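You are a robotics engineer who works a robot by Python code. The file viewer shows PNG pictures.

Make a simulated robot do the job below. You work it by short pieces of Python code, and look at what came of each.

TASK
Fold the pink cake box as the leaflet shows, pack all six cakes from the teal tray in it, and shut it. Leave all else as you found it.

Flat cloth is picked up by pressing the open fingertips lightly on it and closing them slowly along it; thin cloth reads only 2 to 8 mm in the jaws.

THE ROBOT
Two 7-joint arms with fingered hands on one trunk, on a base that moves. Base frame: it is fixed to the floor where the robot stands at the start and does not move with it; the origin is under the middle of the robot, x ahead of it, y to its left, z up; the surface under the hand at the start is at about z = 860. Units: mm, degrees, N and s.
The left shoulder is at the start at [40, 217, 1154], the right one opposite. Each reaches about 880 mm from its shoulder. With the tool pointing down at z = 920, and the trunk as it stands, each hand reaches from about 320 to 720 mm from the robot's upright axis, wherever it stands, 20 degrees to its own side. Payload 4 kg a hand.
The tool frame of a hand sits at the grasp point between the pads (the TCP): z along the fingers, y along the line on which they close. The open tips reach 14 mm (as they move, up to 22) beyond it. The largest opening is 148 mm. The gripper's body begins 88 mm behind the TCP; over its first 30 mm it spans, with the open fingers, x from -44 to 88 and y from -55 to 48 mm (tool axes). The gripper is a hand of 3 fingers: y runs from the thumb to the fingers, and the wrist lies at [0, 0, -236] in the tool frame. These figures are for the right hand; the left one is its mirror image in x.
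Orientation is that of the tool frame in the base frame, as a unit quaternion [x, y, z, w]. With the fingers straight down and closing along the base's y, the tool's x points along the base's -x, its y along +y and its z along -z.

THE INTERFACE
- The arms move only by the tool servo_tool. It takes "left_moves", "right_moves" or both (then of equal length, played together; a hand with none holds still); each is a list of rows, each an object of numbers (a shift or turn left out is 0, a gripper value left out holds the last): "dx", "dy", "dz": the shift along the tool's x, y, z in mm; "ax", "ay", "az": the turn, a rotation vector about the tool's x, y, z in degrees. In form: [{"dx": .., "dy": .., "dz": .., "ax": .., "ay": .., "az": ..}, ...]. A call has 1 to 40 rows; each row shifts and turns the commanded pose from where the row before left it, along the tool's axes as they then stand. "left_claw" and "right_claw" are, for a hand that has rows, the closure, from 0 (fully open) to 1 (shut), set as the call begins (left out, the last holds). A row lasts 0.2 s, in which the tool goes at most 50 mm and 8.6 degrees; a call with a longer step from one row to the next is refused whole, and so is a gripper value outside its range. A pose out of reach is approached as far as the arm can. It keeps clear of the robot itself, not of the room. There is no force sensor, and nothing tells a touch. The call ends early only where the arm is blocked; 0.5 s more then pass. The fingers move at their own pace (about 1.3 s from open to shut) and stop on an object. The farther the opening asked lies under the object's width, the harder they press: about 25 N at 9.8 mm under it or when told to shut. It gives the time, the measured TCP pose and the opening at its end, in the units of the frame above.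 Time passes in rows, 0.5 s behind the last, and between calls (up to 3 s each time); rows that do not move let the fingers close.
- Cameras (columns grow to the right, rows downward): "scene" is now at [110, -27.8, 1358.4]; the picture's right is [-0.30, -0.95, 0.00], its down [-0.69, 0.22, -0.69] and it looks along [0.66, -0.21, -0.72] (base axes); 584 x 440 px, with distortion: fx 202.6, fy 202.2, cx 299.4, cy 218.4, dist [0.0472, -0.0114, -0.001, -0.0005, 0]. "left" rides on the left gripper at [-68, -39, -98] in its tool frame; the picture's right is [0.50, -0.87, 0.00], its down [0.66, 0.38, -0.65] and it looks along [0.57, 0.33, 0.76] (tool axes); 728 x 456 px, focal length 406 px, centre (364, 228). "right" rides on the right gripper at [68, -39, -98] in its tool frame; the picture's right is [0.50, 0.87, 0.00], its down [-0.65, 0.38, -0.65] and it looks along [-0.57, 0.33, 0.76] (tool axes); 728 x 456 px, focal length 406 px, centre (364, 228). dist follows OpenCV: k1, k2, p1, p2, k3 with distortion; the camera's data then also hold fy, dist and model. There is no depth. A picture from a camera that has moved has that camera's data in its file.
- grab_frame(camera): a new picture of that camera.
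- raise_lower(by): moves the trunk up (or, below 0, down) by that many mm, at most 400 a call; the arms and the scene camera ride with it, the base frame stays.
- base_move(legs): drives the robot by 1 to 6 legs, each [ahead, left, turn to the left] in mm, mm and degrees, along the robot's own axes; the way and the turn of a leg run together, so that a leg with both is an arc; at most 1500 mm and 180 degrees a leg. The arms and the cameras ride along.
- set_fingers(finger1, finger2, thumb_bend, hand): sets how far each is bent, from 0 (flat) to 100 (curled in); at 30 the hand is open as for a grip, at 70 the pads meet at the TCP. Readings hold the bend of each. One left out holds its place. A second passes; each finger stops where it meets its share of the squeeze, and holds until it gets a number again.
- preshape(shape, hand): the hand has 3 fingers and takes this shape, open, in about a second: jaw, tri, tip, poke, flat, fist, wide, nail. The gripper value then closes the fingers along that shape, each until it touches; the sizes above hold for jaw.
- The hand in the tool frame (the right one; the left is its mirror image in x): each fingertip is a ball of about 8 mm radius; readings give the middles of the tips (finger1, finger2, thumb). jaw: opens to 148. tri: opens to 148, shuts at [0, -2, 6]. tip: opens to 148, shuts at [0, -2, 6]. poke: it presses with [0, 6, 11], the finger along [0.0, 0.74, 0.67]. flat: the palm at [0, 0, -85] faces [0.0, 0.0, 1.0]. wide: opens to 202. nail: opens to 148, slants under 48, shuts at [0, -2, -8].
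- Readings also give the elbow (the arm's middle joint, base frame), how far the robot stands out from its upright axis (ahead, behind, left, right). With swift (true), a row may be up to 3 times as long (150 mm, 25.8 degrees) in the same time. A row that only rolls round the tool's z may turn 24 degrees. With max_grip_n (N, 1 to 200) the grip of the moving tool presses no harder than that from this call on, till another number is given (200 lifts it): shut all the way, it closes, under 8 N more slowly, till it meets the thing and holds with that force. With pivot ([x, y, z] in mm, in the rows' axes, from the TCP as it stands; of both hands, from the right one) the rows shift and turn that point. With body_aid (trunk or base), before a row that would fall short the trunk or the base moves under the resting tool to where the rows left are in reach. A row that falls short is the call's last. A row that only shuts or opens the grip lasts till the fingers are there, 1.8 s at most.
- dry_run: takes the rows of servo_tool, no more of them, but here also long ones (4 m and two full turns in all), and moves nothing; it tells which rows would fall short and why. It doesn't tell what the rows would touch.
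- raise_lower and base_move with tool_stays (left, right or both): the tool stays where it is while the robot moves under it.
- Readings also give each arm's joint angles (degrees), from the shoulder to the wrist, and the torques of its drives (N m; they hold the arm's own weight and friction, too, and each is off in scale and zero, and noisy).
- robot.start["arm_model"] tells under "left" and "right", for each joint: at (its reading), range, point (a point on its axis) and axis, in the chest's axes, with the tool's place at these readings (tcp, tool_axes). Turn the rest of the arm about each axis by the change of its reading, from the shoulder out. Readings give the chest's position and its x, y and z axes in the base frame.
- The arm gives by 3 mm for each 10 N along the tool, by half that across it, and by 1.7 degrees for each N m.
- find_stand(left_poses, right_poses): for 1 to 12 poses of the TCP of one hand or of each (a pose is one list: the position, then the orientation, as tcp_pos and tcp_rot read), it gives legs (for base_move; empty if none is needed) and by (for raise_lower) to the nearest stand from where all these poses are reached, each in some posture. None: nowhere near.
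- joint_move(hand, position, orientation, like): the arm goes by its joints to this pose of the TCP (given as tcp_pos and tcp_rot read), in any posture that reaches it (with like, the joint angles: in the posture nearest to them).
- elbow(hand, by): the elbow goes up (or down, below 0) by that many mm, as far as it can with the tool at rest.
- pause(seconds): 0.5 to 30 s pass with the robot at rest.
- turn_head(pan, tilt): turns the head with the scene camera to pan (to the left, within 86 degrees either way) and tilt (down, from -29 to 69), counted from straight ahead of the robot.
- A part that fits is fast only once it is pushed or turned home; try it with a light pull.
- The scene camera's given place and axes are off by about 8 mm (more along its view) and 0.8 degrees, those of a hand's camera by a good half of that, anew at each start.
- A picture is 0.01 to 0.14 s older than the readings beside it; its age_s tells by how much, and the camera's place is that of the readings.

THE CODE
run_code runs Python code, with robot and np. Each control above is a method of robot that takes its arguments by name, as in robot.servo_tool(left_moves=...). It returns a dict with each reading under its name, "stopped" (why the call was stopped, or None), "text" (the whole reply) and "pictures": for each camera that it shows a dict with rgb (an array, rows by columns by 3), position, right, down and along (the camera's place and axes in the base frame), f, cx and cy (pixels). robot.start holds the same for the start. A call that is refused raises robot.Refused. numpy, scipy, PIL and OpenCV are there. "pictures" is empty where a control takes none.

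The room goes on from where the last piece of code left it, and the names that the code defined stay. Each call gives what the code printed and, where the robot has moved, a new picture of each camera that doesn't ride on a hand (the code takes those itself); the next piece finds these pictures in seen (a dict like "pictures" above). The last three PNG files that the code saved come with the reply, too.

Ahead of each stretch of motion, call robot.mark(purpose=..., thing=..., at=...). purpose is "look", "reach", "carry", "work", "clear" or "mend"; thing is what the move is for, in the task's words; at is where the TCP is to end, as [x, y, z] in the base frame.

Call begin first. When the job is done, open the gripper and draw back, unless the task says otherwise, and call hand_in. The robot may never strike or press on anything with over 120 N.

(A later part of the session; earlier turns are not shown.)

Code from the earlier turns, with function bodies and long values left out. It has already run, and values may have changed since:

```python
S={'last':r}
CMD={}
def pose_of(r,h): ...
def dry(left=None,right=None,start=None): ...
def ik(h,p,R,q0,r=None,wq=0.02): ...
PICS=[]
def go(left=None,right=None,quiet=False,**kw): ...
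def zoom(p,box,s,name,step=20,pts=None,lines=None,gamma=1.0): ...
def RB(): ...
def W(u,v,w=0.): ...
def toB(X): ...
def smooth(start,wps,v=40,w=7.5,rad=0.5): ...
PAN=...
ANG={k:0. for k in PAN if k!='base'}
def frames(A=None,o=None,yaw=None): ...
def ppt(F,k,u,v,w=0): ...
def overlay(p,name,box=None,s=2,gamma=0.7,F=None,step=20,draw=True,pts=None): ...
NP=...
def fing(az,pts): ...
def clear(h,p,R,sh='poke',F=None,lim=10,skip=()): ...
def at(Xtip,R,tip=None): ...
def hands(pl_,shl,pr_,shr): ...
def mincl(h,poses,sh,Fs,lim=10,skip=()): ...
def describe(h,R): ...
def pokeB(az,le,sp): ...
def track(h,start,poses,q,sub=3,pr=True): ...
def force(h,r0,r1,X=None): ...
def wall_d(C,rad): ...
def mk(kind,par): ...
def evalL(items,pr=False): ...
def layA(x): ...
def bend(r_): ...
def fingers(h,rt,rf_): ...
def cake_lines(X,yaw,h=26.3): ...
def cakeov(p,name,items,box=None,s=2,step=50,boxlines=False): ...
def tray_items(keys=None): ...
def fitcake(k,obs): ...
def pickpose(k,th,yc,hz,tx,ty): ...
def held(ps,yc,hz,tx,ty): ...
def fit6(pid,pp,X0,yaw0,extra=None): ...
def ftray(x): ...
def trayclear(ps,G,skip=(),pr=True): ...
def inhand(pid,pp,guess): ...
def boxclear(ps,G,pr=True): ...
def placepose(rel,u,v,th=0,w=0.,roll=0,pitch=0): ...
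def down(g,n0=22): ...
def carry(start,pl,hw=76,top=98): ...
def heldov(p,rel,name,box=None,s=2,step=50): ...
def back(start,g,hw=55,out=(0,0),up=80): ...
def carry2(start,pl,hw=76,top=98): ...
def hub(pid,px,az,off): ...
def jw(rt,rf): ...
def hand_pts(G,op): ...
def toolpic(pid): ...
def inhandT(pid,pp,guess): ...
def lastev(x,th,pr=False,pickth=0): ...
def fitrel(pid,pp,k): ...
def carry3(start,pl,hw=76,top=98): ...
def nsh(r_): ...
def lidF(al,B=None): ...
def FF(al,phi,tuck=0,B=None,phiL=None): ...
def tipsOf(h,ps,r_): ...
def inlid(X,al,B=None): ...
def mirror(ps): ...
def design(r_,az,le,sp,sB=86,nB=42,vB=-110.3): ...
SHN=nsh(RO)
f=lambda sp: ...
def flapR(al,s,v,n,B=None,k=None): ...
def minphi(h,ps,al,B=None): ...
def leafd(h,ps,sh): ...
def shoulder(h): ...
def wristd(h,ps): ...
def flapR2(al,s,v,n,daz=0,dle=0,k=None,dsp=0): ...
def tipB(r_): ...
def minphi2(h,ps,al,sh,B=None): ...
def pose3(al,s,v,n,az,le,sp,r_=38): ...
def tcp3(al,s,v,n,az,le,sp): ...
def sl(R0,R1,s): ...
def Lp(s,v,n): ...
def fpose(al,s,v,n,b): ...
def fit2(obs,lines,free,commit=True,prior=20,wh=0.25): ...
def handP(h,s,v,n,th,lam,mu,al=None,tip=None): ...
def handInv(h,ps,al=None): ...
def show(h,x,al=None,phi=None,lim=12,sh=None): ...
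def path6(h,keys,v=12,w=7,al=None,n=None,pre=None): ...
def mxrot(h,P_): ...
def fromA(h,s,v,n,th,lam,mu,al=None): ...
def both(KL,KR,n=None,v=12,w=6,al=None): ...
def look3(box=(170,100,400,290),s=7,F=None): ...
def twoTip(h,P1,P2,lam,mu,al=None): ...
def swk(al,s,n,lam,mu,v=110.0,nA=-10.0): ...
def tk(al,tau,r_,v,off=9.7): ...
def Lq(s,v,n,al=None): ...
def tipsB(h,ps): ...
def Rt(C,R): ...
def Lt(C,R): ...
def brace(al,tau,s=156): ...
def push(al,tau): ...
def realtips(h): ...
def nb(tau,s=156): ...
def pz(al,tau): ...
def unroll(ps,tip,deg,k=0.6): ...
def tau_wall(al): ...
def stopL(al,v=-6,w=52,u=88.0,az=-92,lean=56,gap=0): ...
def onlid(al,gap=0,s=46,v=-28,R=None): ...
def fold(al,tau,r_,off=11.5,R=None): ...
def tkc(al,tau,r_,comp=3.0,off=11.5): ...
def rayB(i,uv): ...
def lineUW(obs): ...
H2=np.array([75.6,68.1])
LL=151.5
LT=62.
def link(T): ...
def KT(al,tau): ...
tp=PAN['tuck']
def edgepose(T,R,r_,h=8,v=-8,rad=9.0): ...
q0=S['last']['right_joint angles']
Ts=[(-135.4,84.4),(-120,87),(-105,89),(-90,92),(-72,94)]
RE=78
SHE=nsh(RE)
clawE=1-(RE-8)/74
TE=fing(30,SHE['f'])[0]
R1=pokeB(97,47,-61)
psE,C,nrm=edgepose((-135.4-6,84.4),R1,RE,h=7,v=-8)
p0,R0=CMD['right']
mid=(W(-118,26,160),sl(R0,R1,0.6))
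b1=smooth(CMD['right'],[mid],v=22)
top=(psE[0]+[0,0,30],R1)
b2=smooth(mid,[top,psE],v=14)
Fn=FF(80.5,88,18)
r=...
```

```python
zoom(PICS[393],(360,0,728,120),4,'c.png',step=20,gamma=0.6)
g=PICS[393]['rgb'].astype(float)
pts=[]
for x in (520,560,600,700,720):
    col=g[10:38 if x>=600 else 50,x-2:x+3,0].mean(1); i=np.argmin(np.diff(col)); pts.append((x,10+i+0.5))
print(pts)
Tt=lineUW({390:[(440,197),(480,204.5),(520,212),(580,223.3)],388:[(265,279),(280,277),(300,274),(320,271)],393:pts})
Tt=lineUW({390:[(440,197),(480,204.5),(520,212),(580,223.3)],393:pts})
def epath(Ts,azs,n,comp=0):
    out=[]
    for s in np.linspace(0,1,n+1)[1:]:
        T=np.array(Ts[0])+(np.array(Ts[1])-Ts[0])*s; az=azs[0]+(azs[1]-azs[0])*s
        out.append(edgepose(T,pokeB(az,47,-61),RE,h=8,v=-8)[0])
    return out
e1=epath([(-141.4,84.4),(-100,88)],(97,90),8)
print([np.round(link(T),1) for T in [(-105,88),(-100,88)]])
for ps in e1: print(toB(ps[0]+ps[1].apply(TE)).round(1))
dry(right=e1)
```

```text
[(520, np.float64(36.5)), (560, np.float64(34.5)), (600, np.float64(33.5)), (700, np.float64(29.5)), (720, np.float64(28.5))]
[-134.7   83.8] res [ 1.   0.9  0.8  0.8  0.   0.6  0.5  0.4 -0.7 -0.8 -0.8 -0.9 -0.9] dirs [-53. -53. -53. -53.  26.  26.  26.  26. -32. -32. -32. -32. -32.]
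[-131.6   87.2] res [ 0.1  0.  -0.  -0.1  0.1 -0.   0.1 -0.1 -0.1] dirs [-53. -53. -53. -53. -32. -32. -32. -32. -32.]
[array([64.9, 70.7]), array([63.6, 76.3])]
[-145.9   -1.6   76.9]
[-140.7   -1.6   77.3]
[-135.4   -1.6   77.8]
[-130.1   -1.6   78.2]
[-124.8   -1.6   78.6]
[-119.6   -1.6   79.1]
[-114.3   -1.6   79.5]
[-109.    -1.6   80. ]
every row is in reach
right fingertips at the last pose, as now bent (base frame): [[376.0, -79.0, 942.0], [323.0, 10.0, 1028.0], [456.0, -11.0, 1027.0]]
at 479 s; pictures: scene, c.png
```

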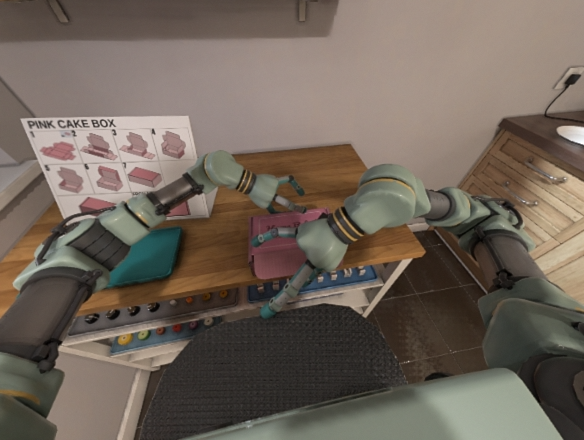

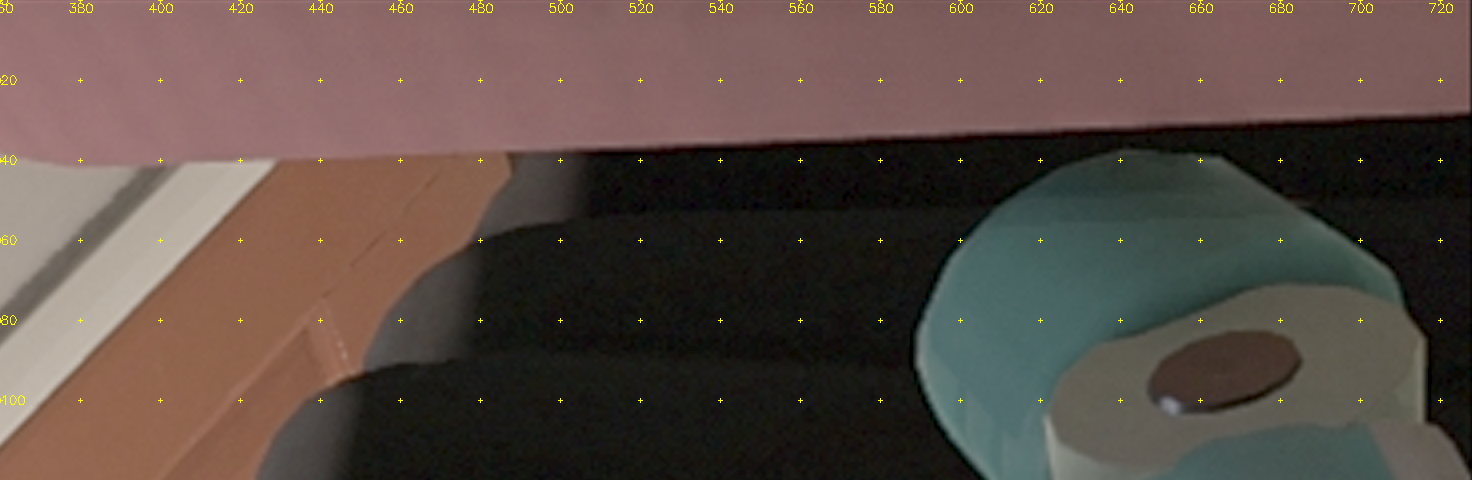

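```python
r0=S['last']
robot.mark(purpose='work',thing='tuck flap of the lid',at=[float(x) for x in e1[-1][0]])
r=go(right=e1)
force('right',r0,r,X=realtips('right')[0]); force('left',r0,r,X=realtips('left')[0])
print([toB(x).round(1) for x in realtips('right')],[toB(x).round(1) for x in realtips('left')])
look3(box=(210,160,400,310),s=8,F=FF(65,88,71))
```

```text
left [ 565.5 -132.9  944.6] err [ 1.6  1.5 -1. ] [-0.  -0.6 -0.2] w 60.0 bend [55.0, 55.0, 45.0] q [72, 20, -72, 81, -88, 67, -8]
right [ 383.3  -29.8 1002.9] err [-1.3  1.2 -0.2] [ 0.1  0.9 -0.8] w 139.8 bend [32.0, 32.0, 32.0] q [66, 41, -56, 139, -115, 81, 43]
right pushes with (box frame) [ 9.5 -0.8  0.8] res [ 0.31 -1.74  0.18  0.19 -0.2   0.16  0.28]
left pushes with (box frame) [-5.3 -1.6 -0.1] res [ 0.37  0.22 -0.49 -0.85  0.24 -0.06  0.01]
[array([-116.5,   -1.2,   80.8]), array([-174.2,   79.8,  166.7]), array([-40.2,  76.9, 163.9])] [array([90.9, -6.7, 52.6]), array([ 52.5, -34.3,  99. ]), array([117.6, -40.6,  98.7])]
pic scene 394
pic left 395
pic right 396
at 482 s; pictures: scene, a.png, b.png, c.png
```

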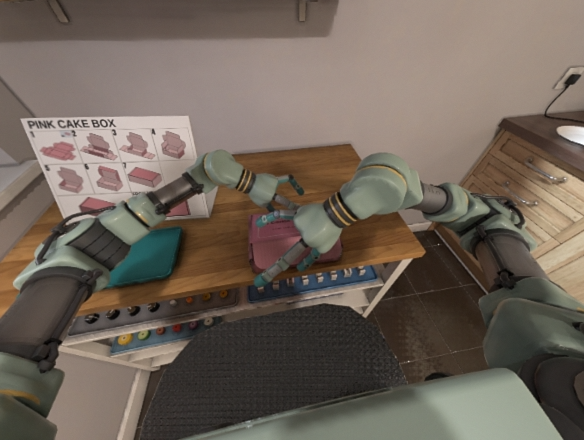

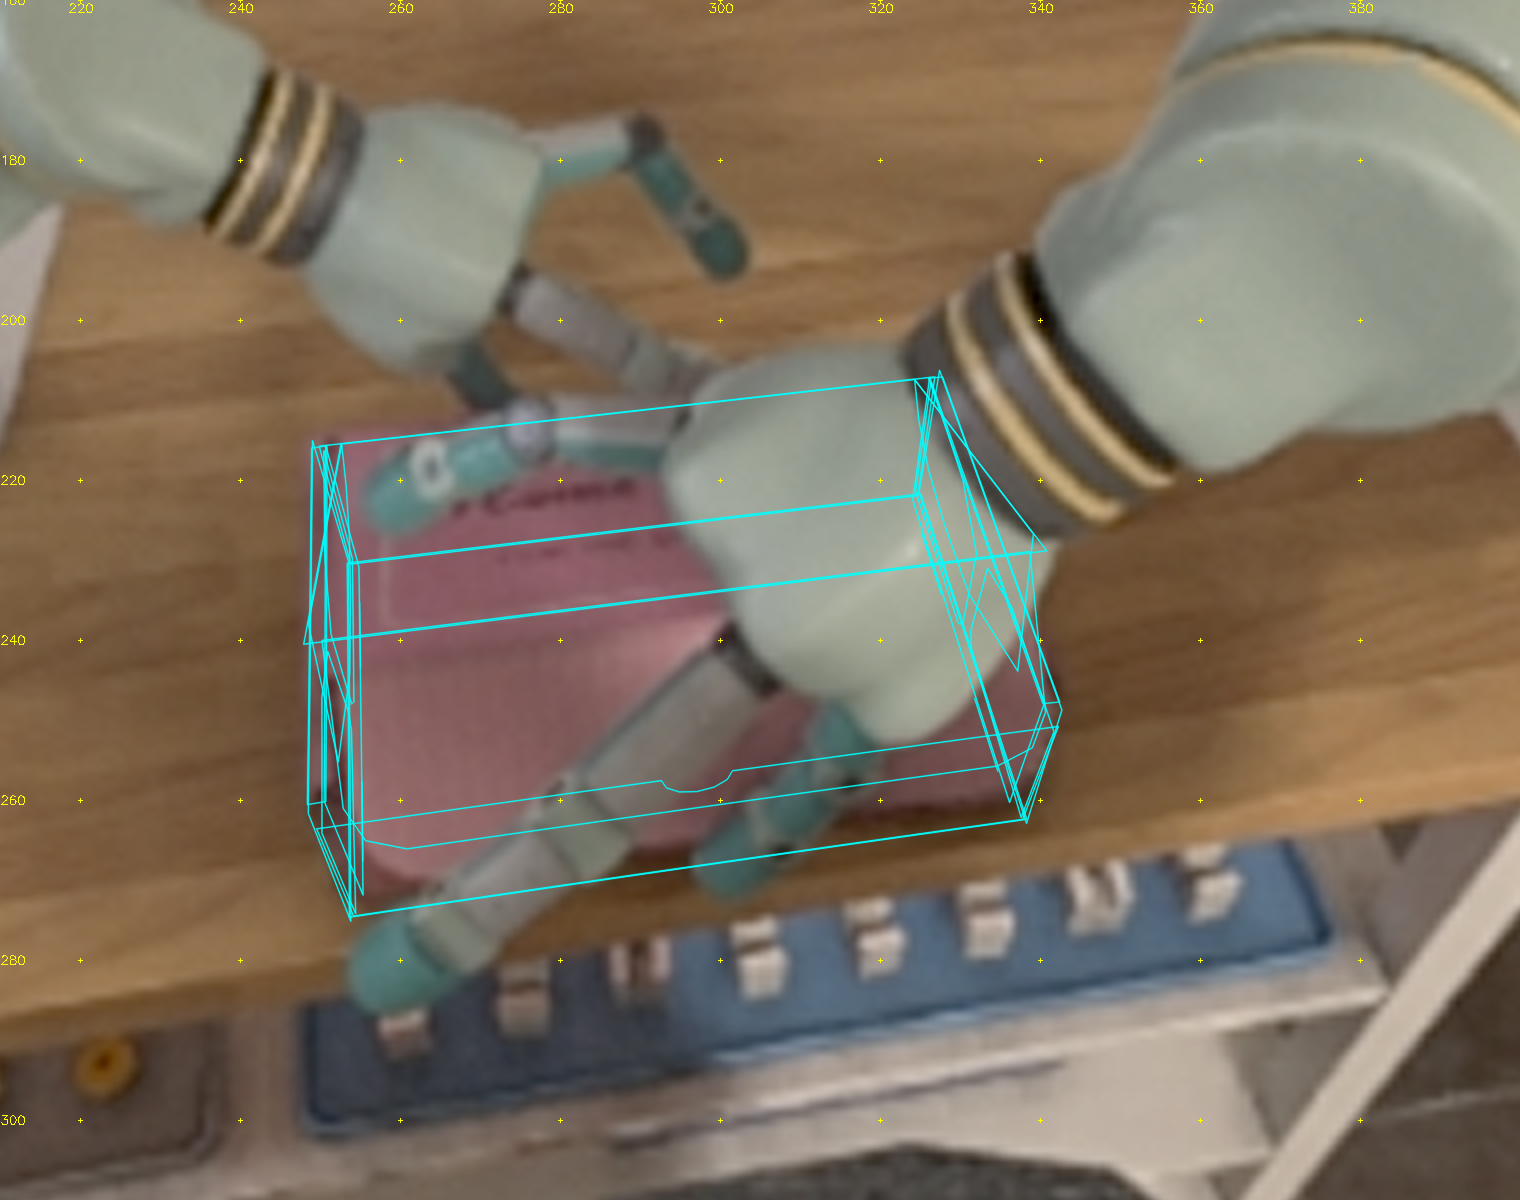

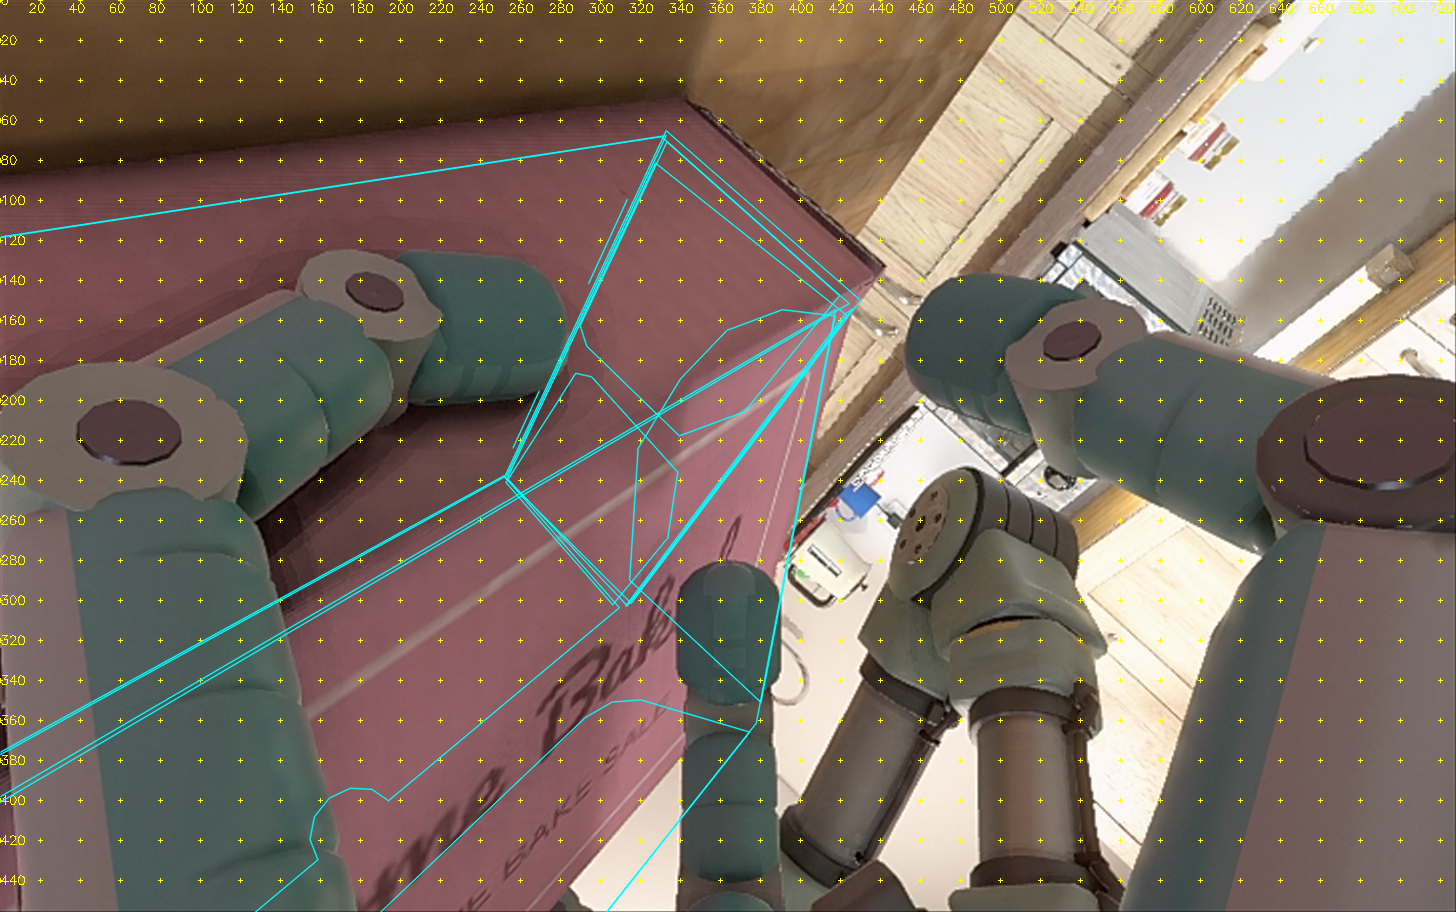

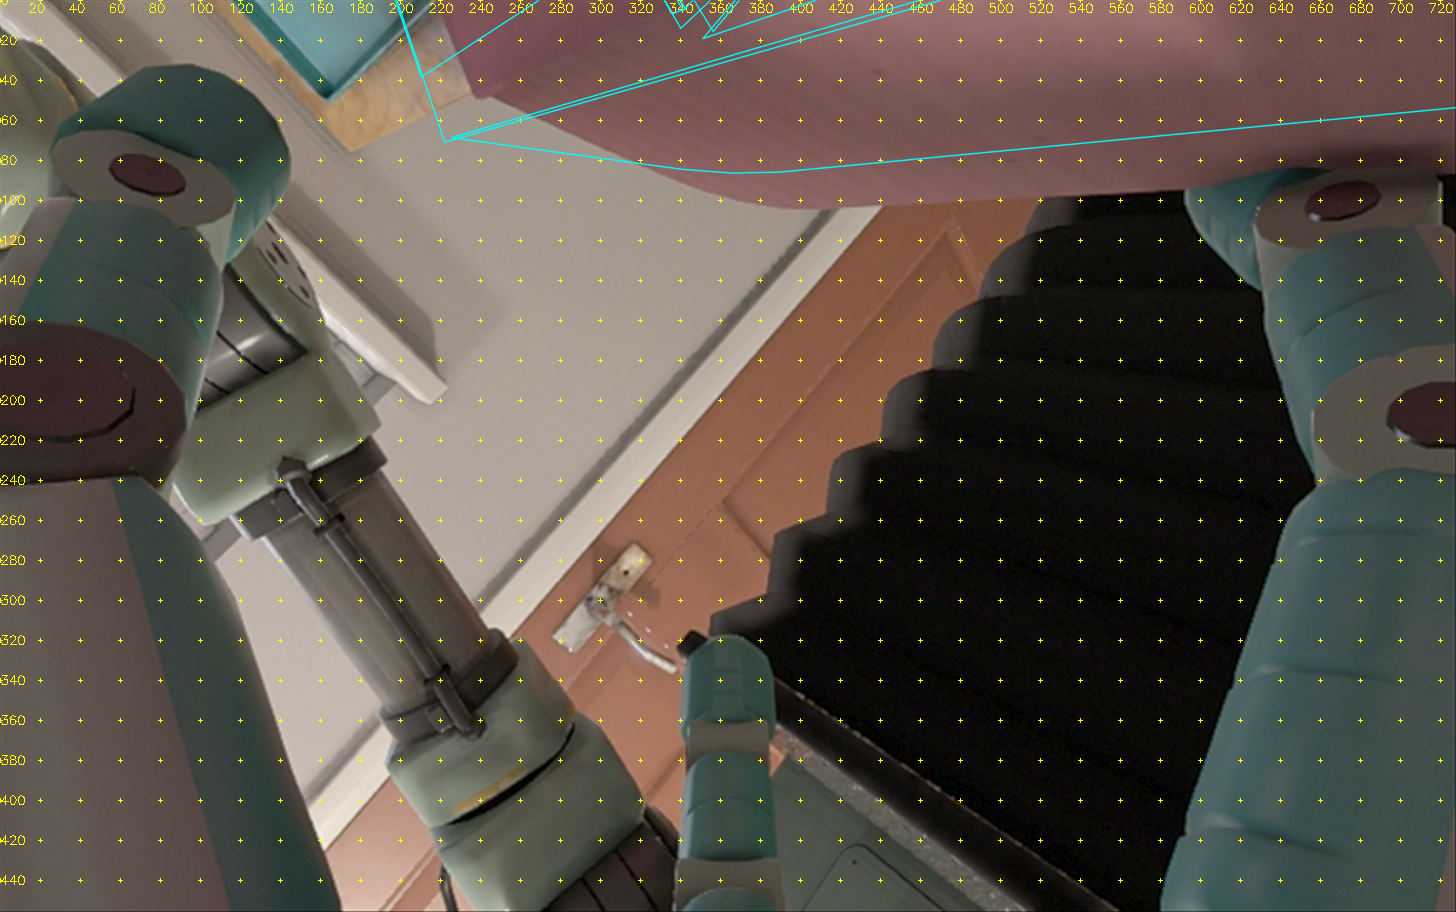

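```python
zoom(PICS[394],(235,200,355,285),13,'a.png',step=10,gamma=0.7)
zoom(PICS[395],(0,30,480,456),3,'b.png',step=20,gamma=0.7)
zoom(PICS[396],(200,0,728,140),3,'c.png',step=20,gamma=0.7)
print(list(NP.items())[:60])
```

```text
[('FL', ('base', -78, 115.3)), ('FR', ('base', -78, -115.3)), ('BL', ('base', 78, 115.3)), ('BR', ('base', 78, -115.3)), ('sLFf', ('base', -56, 111.4)), ('sLFb', ('base', -24.5, 111.4)), ('sLBf', ('base', 24.5, 111.4)), ('sLBb', ('base', 56, 111.4)), ('sRFf', ('base', -56, -111.4)), ('sRFb', ('base', -24.5, -111.4)), ('sRBf', ('base', 24.5, -111.4)), ('sRBb', ('base', 56, -111.4)), ('FWl', ('F', -144, 114.7)), ('FWr', ('F', -144, -114.7)), ('nL', ('F', -144, 10.8)), ('nR', ('F', -144, -10.8)), ('lidL', ('B', 145, 107.4)), ('lidR', ('B', 145, -107.4)), ('lidFL', ('lid', 291.6, 105.4)), ('lidFR', ('lid', 291.6, -105.4)), ('LFEa', ('eFL', -126.5, 186.5)), ('LFEb', ('eFL', -139, 162)), ('LFEc', ('eFL', -84, 186.4)), ('LBEa', ('eBL', 126.5, 186.5)), ('LBEb', ('eBL', 139, 162)), ('LBEc', ('eBL', 84, 186.4)), ('LIf', ('iL', -70.5, 258)), ('LIb', ('iL', 70.5, 258)), ('LOf', ('oL', -77.3, 186)), ('LOb', ('oL', 77.3, 186)), ('Lfa', ('fL', 265, 166)), ('Lfb', ('fL', 210, 166)), ('RFEa', ('eFR', -126.5, -186.5)), ('RFEb', ('eFR', -139, -162)), ('RFEc', ('eFR', -84, -186.4)), ('RBEa', ('eBR', 126.5, -186.5)), ('RBEb', ('eBR', 139, -162)), ('RBEc', ('eBR', 84, -186.4)), ('RIf', ('iR', -70.5, -258)), ('RIb', ('iR', 70.5, -258)), ('ROf', ('oR', -77.3, -186)), ('ROb', ('oR', 77.3, -186)), ('Rfa', ('fR', 265, -166)), ('Rfb', ('fR', 210, -166))]
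at 482 s; pictures: a.png, b.png, c.png
```

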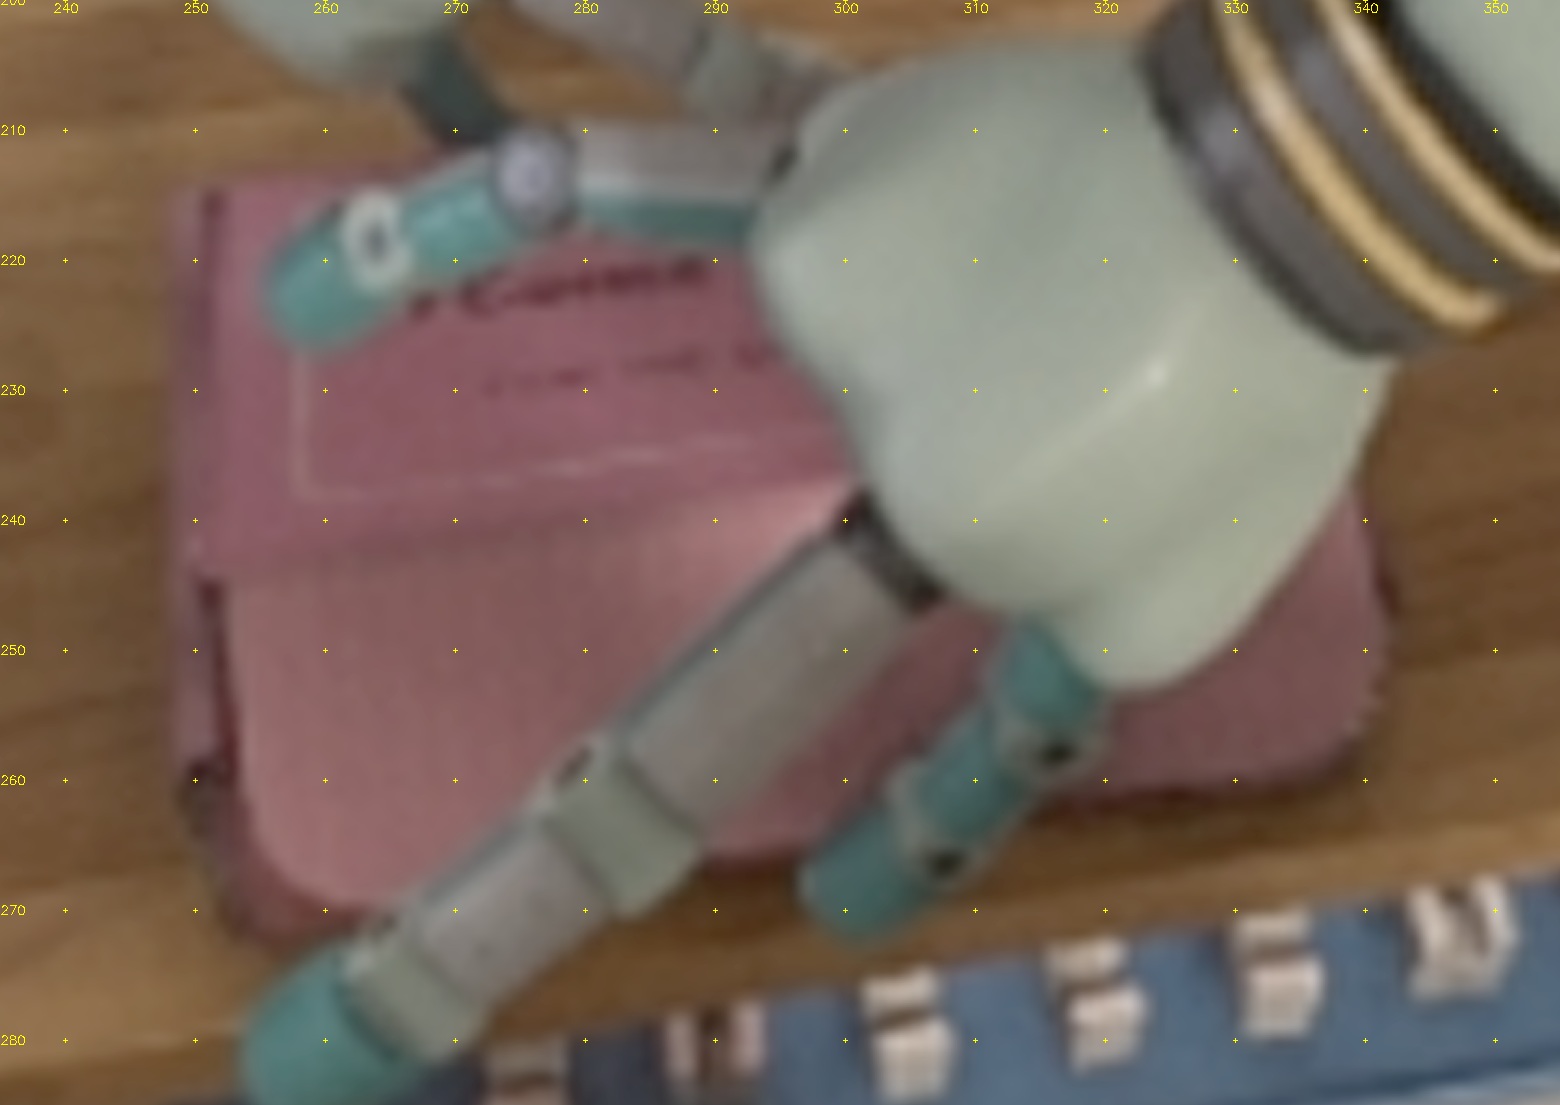

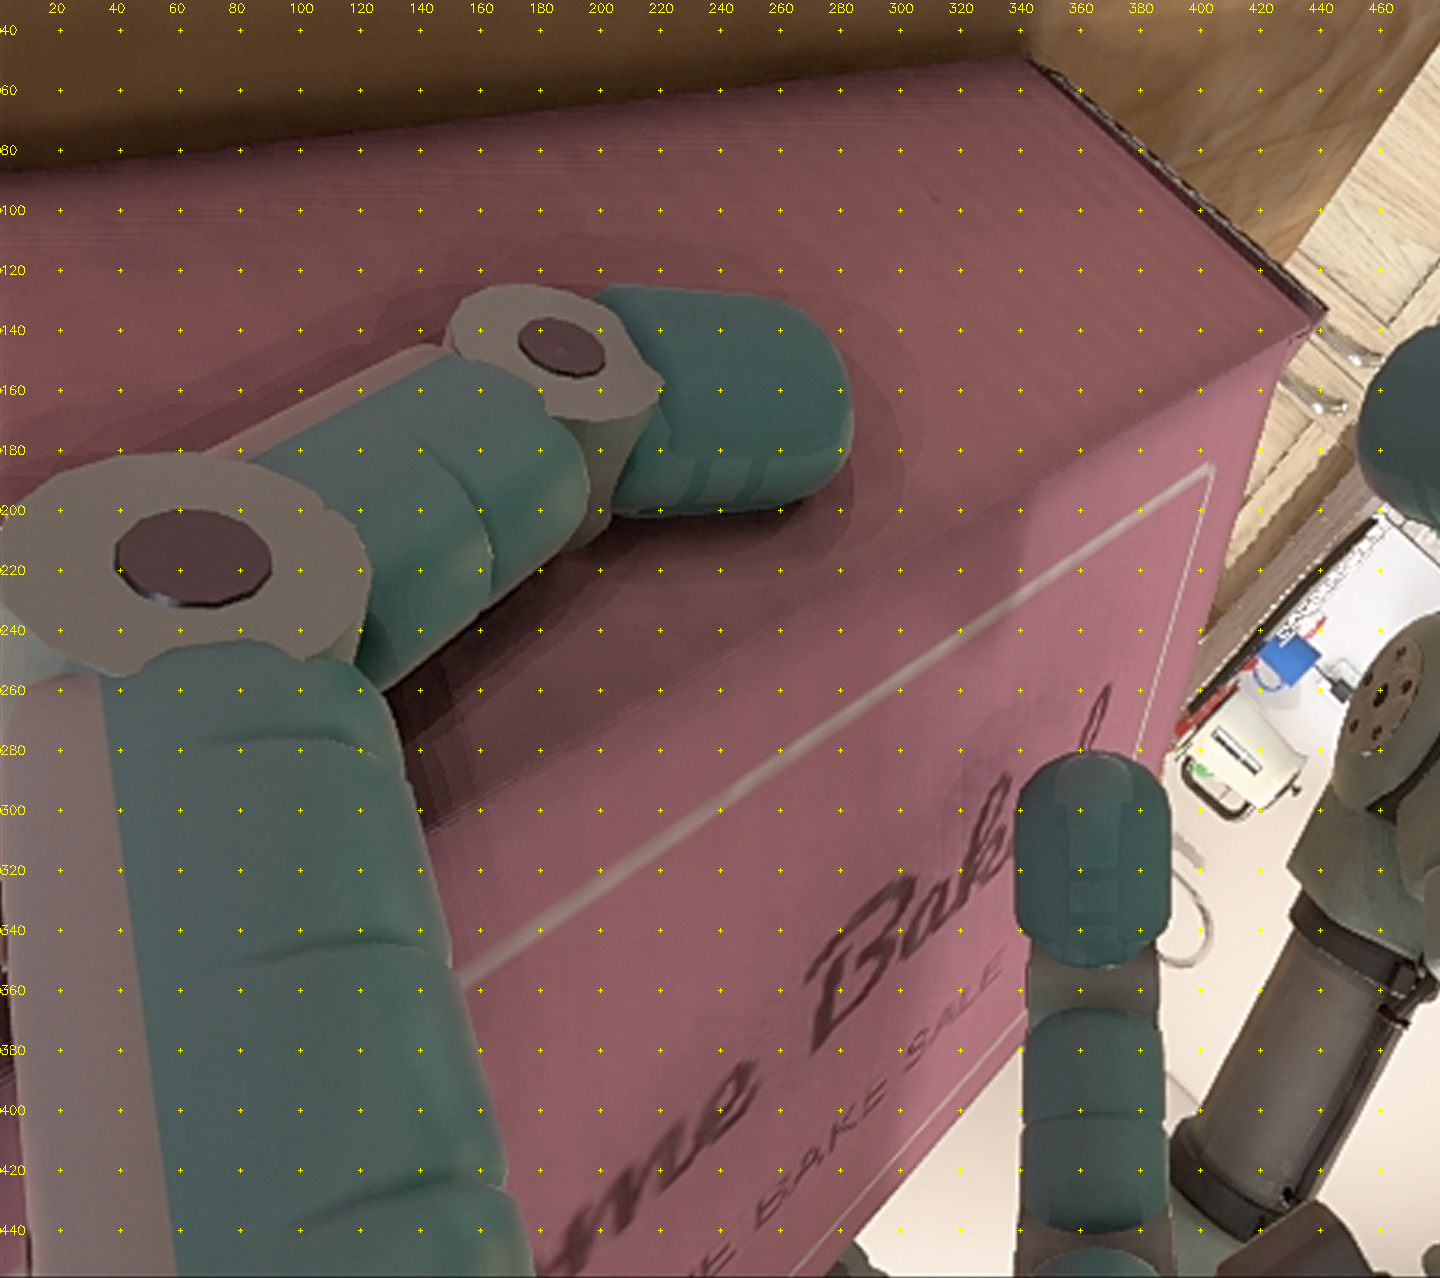

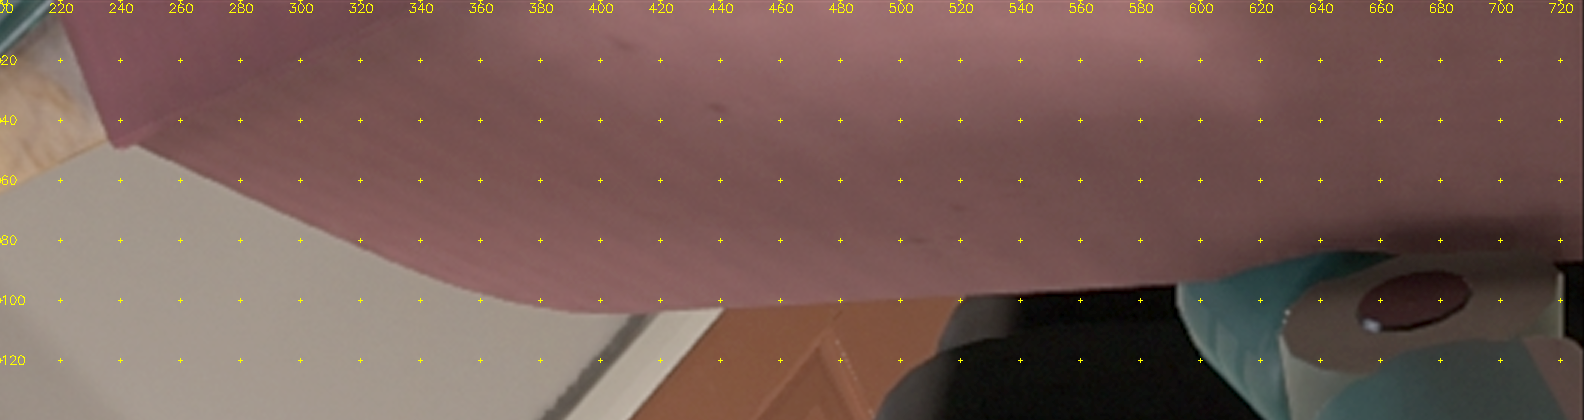

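```python
obs={394:{('lid',296,107):(250,244.3),('B',144.5,115):(248,214.5),('base',-77,115):(253.3,272.5)},
     395:{('base',77,-115):(342,49),('B',144.5,-115):(441,134)},
     396:{('lid',296,107):(238,49.5)}}
lines=[(394,'tuck',(358,80),(358,-80),[(263,269.6),(290,266.2),(322,261.2),(332,260)]),
       (396,'tuck',(358,80),(358,-80),[(420,104),(500,99.5),(580,95.3),(725,86.7)]),
       (394,'lid',(296,100),(296,-100),[(260,243.3),(280,240),(298,237.2)]),
       (395,'lid',(296,100),(296,-100),[(340,378),(286,440)]),
       (395,'lid',(150,-107),(296,-107),[(420,168),(400,250)]),
       (395,'base',(77,100),(77,-100),[(10,87),(200,65)])]
ANG['lid']=68; ANG['tuck']=58
_=fit2(obs,lines,['x','y','yaw','lid','tuck','pitch','B'],commit=False)
_=fit2(obs,lines,['x','y','yaw','lid','tuck'],commit=True)
F=frames()
print('K',toB(ppt(F,'lid',296,0)).round(1),'T',toB(ppt(F,'tuck',358,0)).round(1),'rim',toB(ppt(F,'F',-144,30)).round(1))
print([toB(x).round(1) for x in realtips('right')],[toB(x).round(1) for x in realtips('left')], toB(CMD['right'][0]+CMD['right'][1].apply(TE)).round(1))
overlay(PICS[394],'a.png',(235,200,355,285),13,step=10); overlay(PICS[395],'b.png',None,2); overlay(PICS[396],'c.png',None,2)
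```

```text
res [-1.2, -0.2, 0.5, -0.5, 0.7, -0.1, 0.0, -0.3, -1.2, 1.8, 2.5, -0.0, -0.4, 0.5, 0.6, 1.0, -0.1, -0.0, 0.1, 0.0, 0.8, 0.3, 0.1, 0.4, 0.4, 0.4, -0.9, -0.2, 0.0]
[495.1 -92.7 861.8] -7.19 {'B': 90.8, 'lid': 68.8, 'tuck': 49.6, 'pitch': 1.7} alpha 69.6 T [-122.9    9.6    0. ]
res [-0.6, -0.4, 0.9, -0.1, 1.1, 0.3, -0.9, -0.1, -1.6, 0.6, 2.7, -0.9, -0.2, 0.7, 0.9, 1.3, -0.2, -0.1, 0.1, 0.1, 0.9, 0.5, 0.3, 0.6, 0.7, -0.2, -1.3, -0.6, -0.2]
[492.7 -93.4 861.8] -7.0 {'lid': 70.7, 'tuck': 48.9} alpha 70.7 T [-125.2    8.6    0. ]
K [-67.1   0.  117.8] T [-120.7    0.    87.2] rim [-81.6  30.   67.4]
[array([-124.7,    0.8,   80.8]), array([-180.7,   83. ,  166.7]), array([-46.8,  77.2, 163.9])] [array([82.5, -9.2, 52.6]), array([ 43.5, -35.9,  99. ]), array([108.5, -43.7,  98.7])] [-117.3    0.3   80. ]
at 482 s; pictures: a.png, b.png, c.png
```

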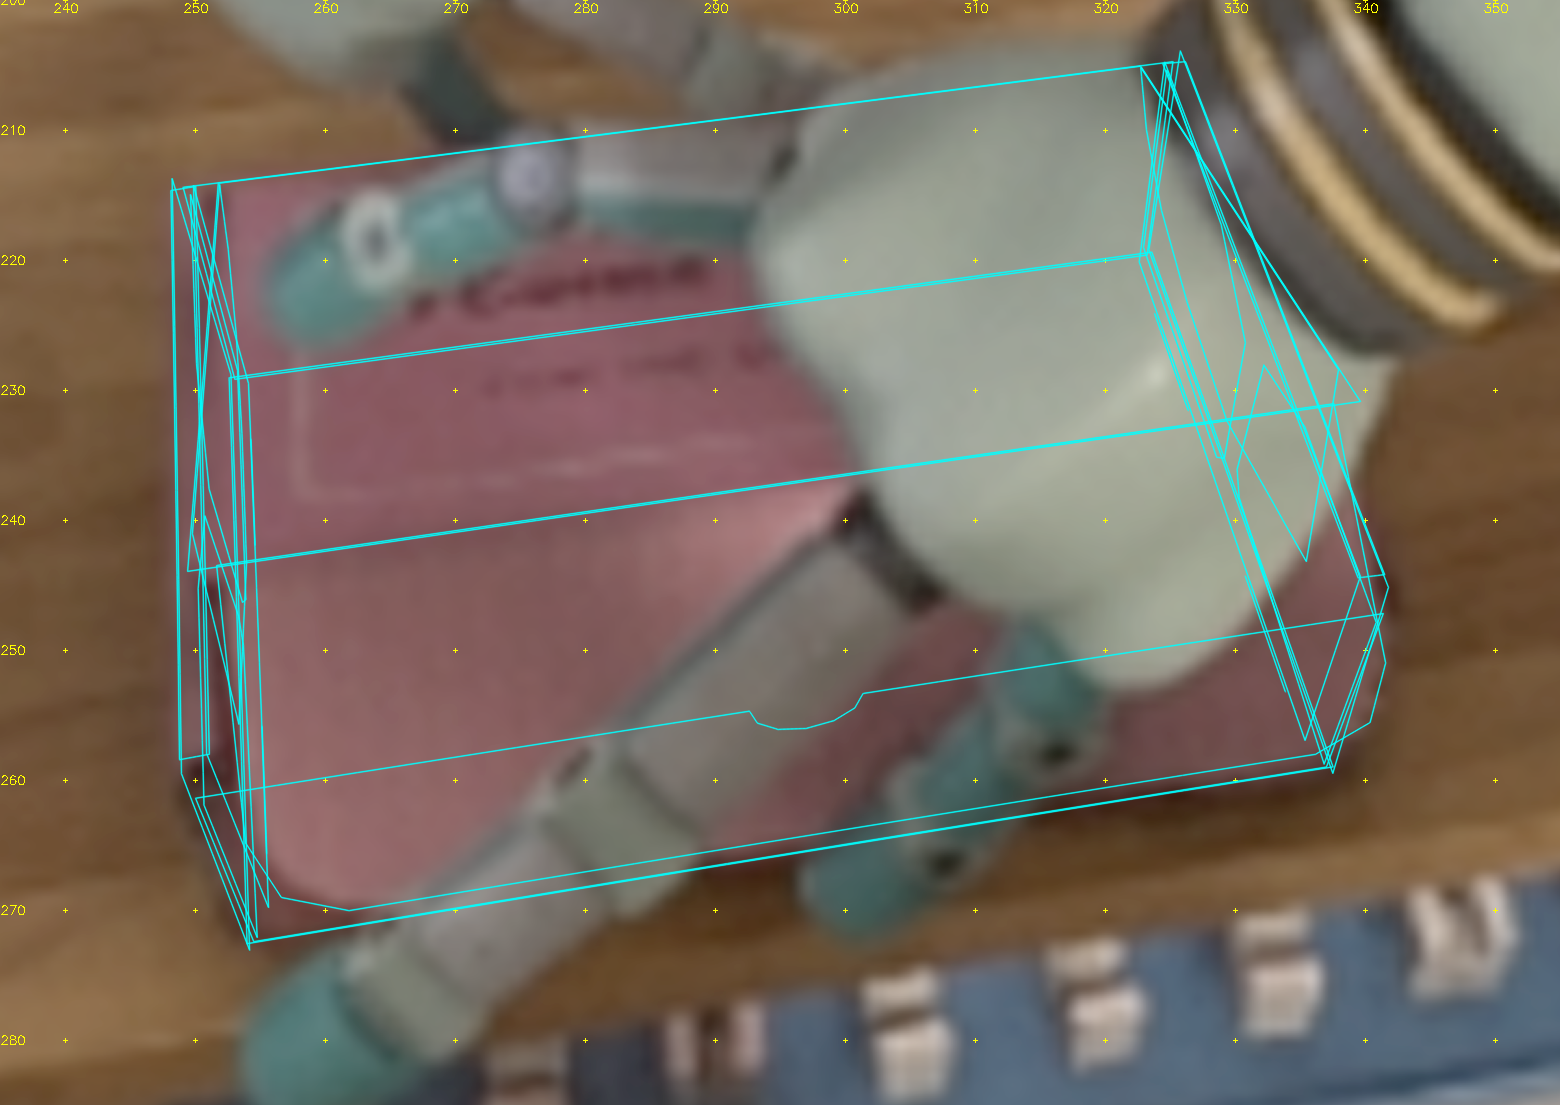

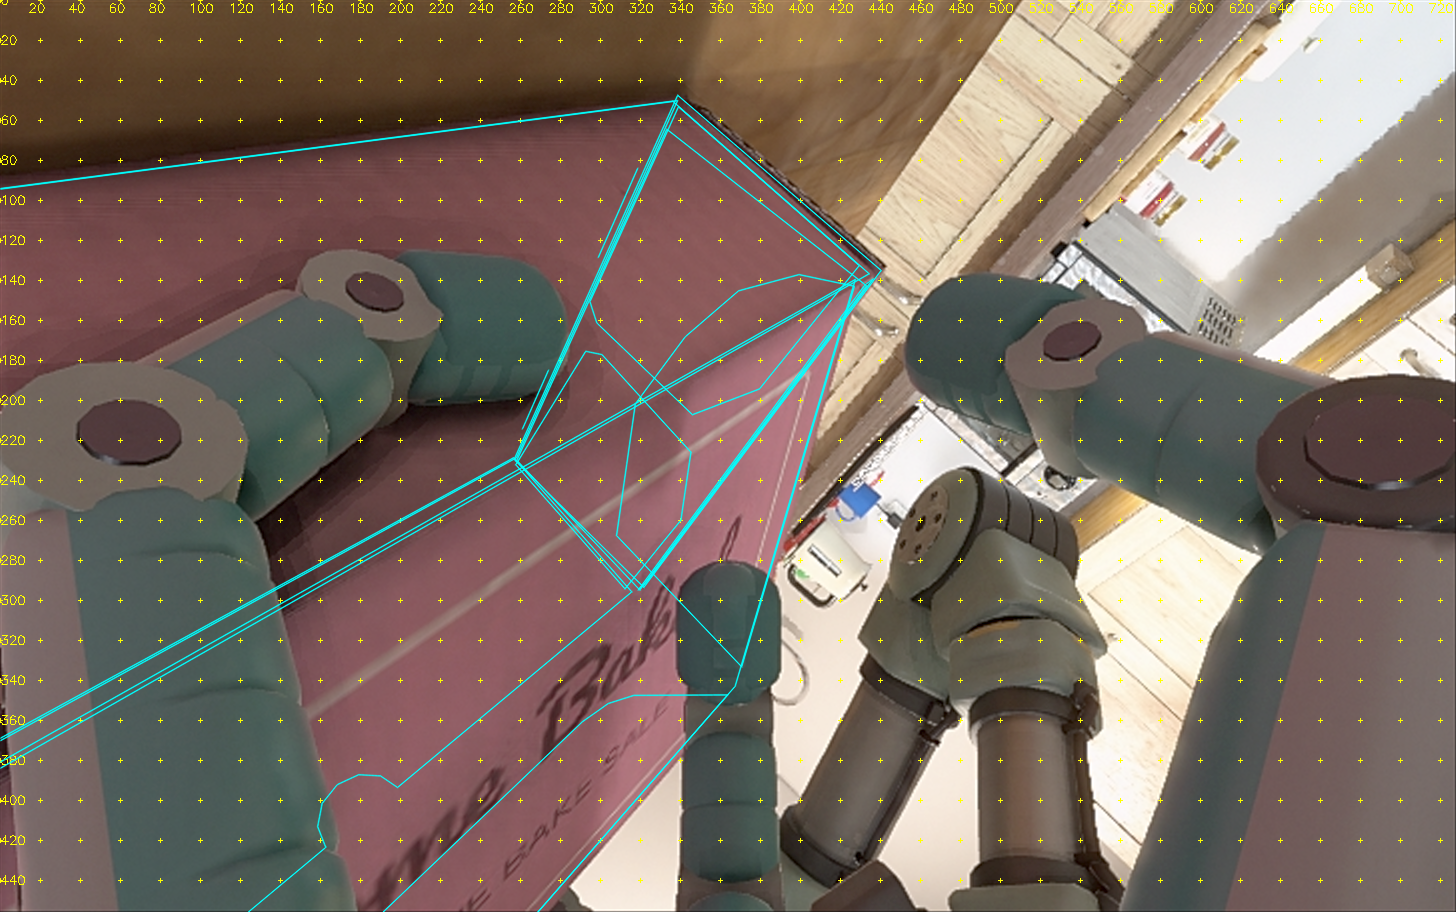

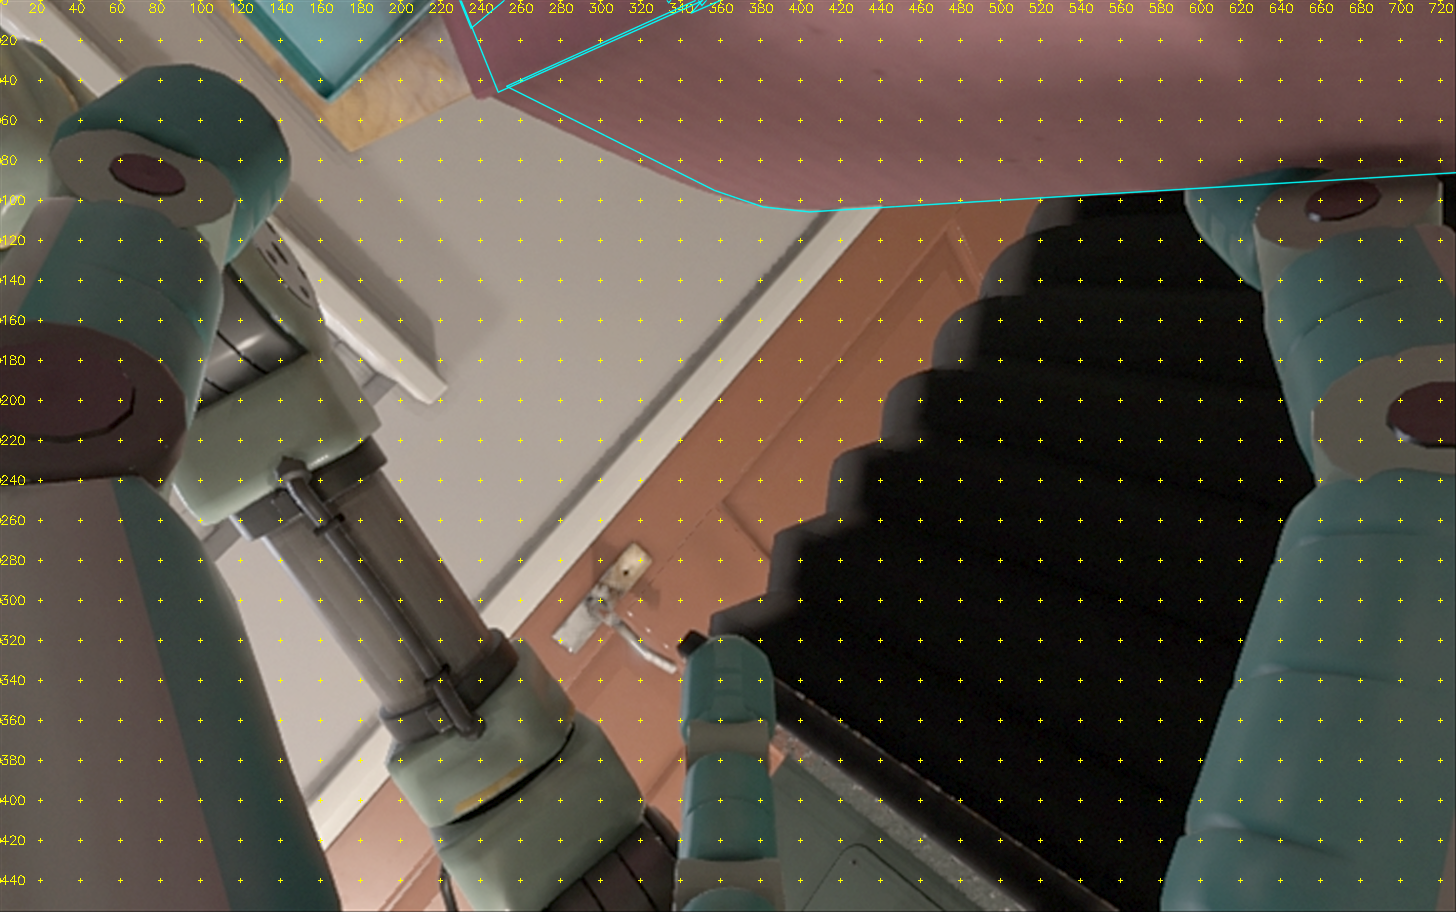

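```python
print(S['last']['left_fingertips'],S['last']['left_bend'])
def RtE(C,R): return at(W(*C),R,TE)
Ra=CMD['right'][1]; print(describe('right',Ra))
C0=toB(CMD['right'][0]+Ra.apply(TE))
for azE,spE in ((86,-61),(86,-54),(82,-54)):
    Rb=pokeB(azE,47,spE); C1=np.array([-71.5,0,81.])
    e2=[RtE(C0+(C1-C0)*s,sl(Ra,Rb,s)) for s in np.linspace(0,1,10)[1:]]
    print(azE,spE,hands(CMD['left'],SHN,e2[-1],SHE),clear('right',e2[-1][0]+RB().apply([-4,0,0]),e2[-1][1],SHE,F=FF(58.8,88,104),lim=16), {k:v for k,v in tipsOf('right',e2[-1],78).items()} and {k:toB(v).round() for k,v in tipsOf('right',e2[-1],78).items()})
print(describe('left',CMD['left'][1]),tipsB('left',CMD['left']))
```

```text
[[-33.7, 16.0, -1.0], [32.5, 19.1, -1.1], [-0.2, -37.6, -1.2]] [55.0, 55.0, 45.0]
(89, 47, -61)
86 -61 (33.1, 'palm', 'th0') {'F:f10': 9.6, 'lid:f12': 13.8, 'tuck:f10': -5.5, 'tuck:f11': -1.8, 'tuck:f12': 6.9} {'th': array([  3.,  74., 166.]), 'f1': array([-71.,  -0.,  81.]), 'f2': array([-131.,   85.,  167.])}
86 -54 (49.4, 'palm', 'th0') {'F:f10': 9.6, 'tuck:f10': -5.4, 'tuck:f11': -1.3, 'tuck:f12': 8.3} {'th': array([-11.,  80., 171.]), 'f1': array([-71.,  -0.,  81.]), 'f2': array([-146.,   80.,  161.])}
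82 -54 (42.8, 'palm', 'th0') {'F:f10': 9.6, 'tuck:f10': -5.2, 'tuck:f11': -0.4, 'tuck:f12': 10.6} {'th': array([ -5.,  76., 171.]), 'f1': array([-71.,  -0.,  81.]), 'f2': array([-140.,   85.,  161.])}
(-97, 56, 61) {'th': [107, -46, 99], 'f1': [78, -11, 53], 'f2': [42, -38, 100]}
at 482 s; pictures: none, as the robot has not moved
```

```python
Rb=pokeB(85,47,-56); C1=np.array([-71.5,0,81.])
e2=[RtE(C0+(C1-C0)*s,sl(Ra,Rb,s)) for s in np.linspace(0,1,10)[1:]]
robot.mark(purpose='work',thing='tuck flap of the lid',at=[float(x) for x in e2[-1][0]])
r=go(right=e2)
force('right',r0,r,X=realtips('right')[0]); force('left',r0,r,X=realtips('left')[0])
print([toB(x).round(1) for x in realtips('right')],[toB(x).round(1) for x in realtips('left')])
look3(box=(210,160,400,310),s=8,F=FF(59,88,104))
```

```text
left [ 565.8 -132.8  944.5] err [ 1.9  1.6 -1.1] [ 0.1 -0.2  0. ] w 59.9 bend [55.0, 55.0, 45.0] q [72, 20, -72, 81, -88, 67, -7]
right [ 424.7  -35.5 1003.4] err [-1.7  0.6 -0.6] [-0.1  0.5 -0.2] w 140.3 bend [32.0, 32.0, 32.0] q [67, 41, -57, 132, -115, 80, 35]
right pushes with (box frame) [ 3.2 -1.6  3. ] res [ 1.48 -1.89 -0.24 -0.31 -0.07  0.15  0.07]
left pushes with (box frame) [-2.8 -1.  -0.1] res [ 0.05  0.31 -0.31 -0.57  0.18 -0.06  0.05]
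[array([-73.9,  -0.1,  80.9]), array([-140.7,   82.2,  162.4]), array([ -6.9,  77.1, 169. ])] [array([78.1, -7.6, 51.7]), array([ 43.9, -35.9,  99.1]), array([108.9, -43.4,  98.4])]
pic scene 397
pic left 398
pic right 399
at 484 s; pictures: scene, a.png, b.png, c.png
```

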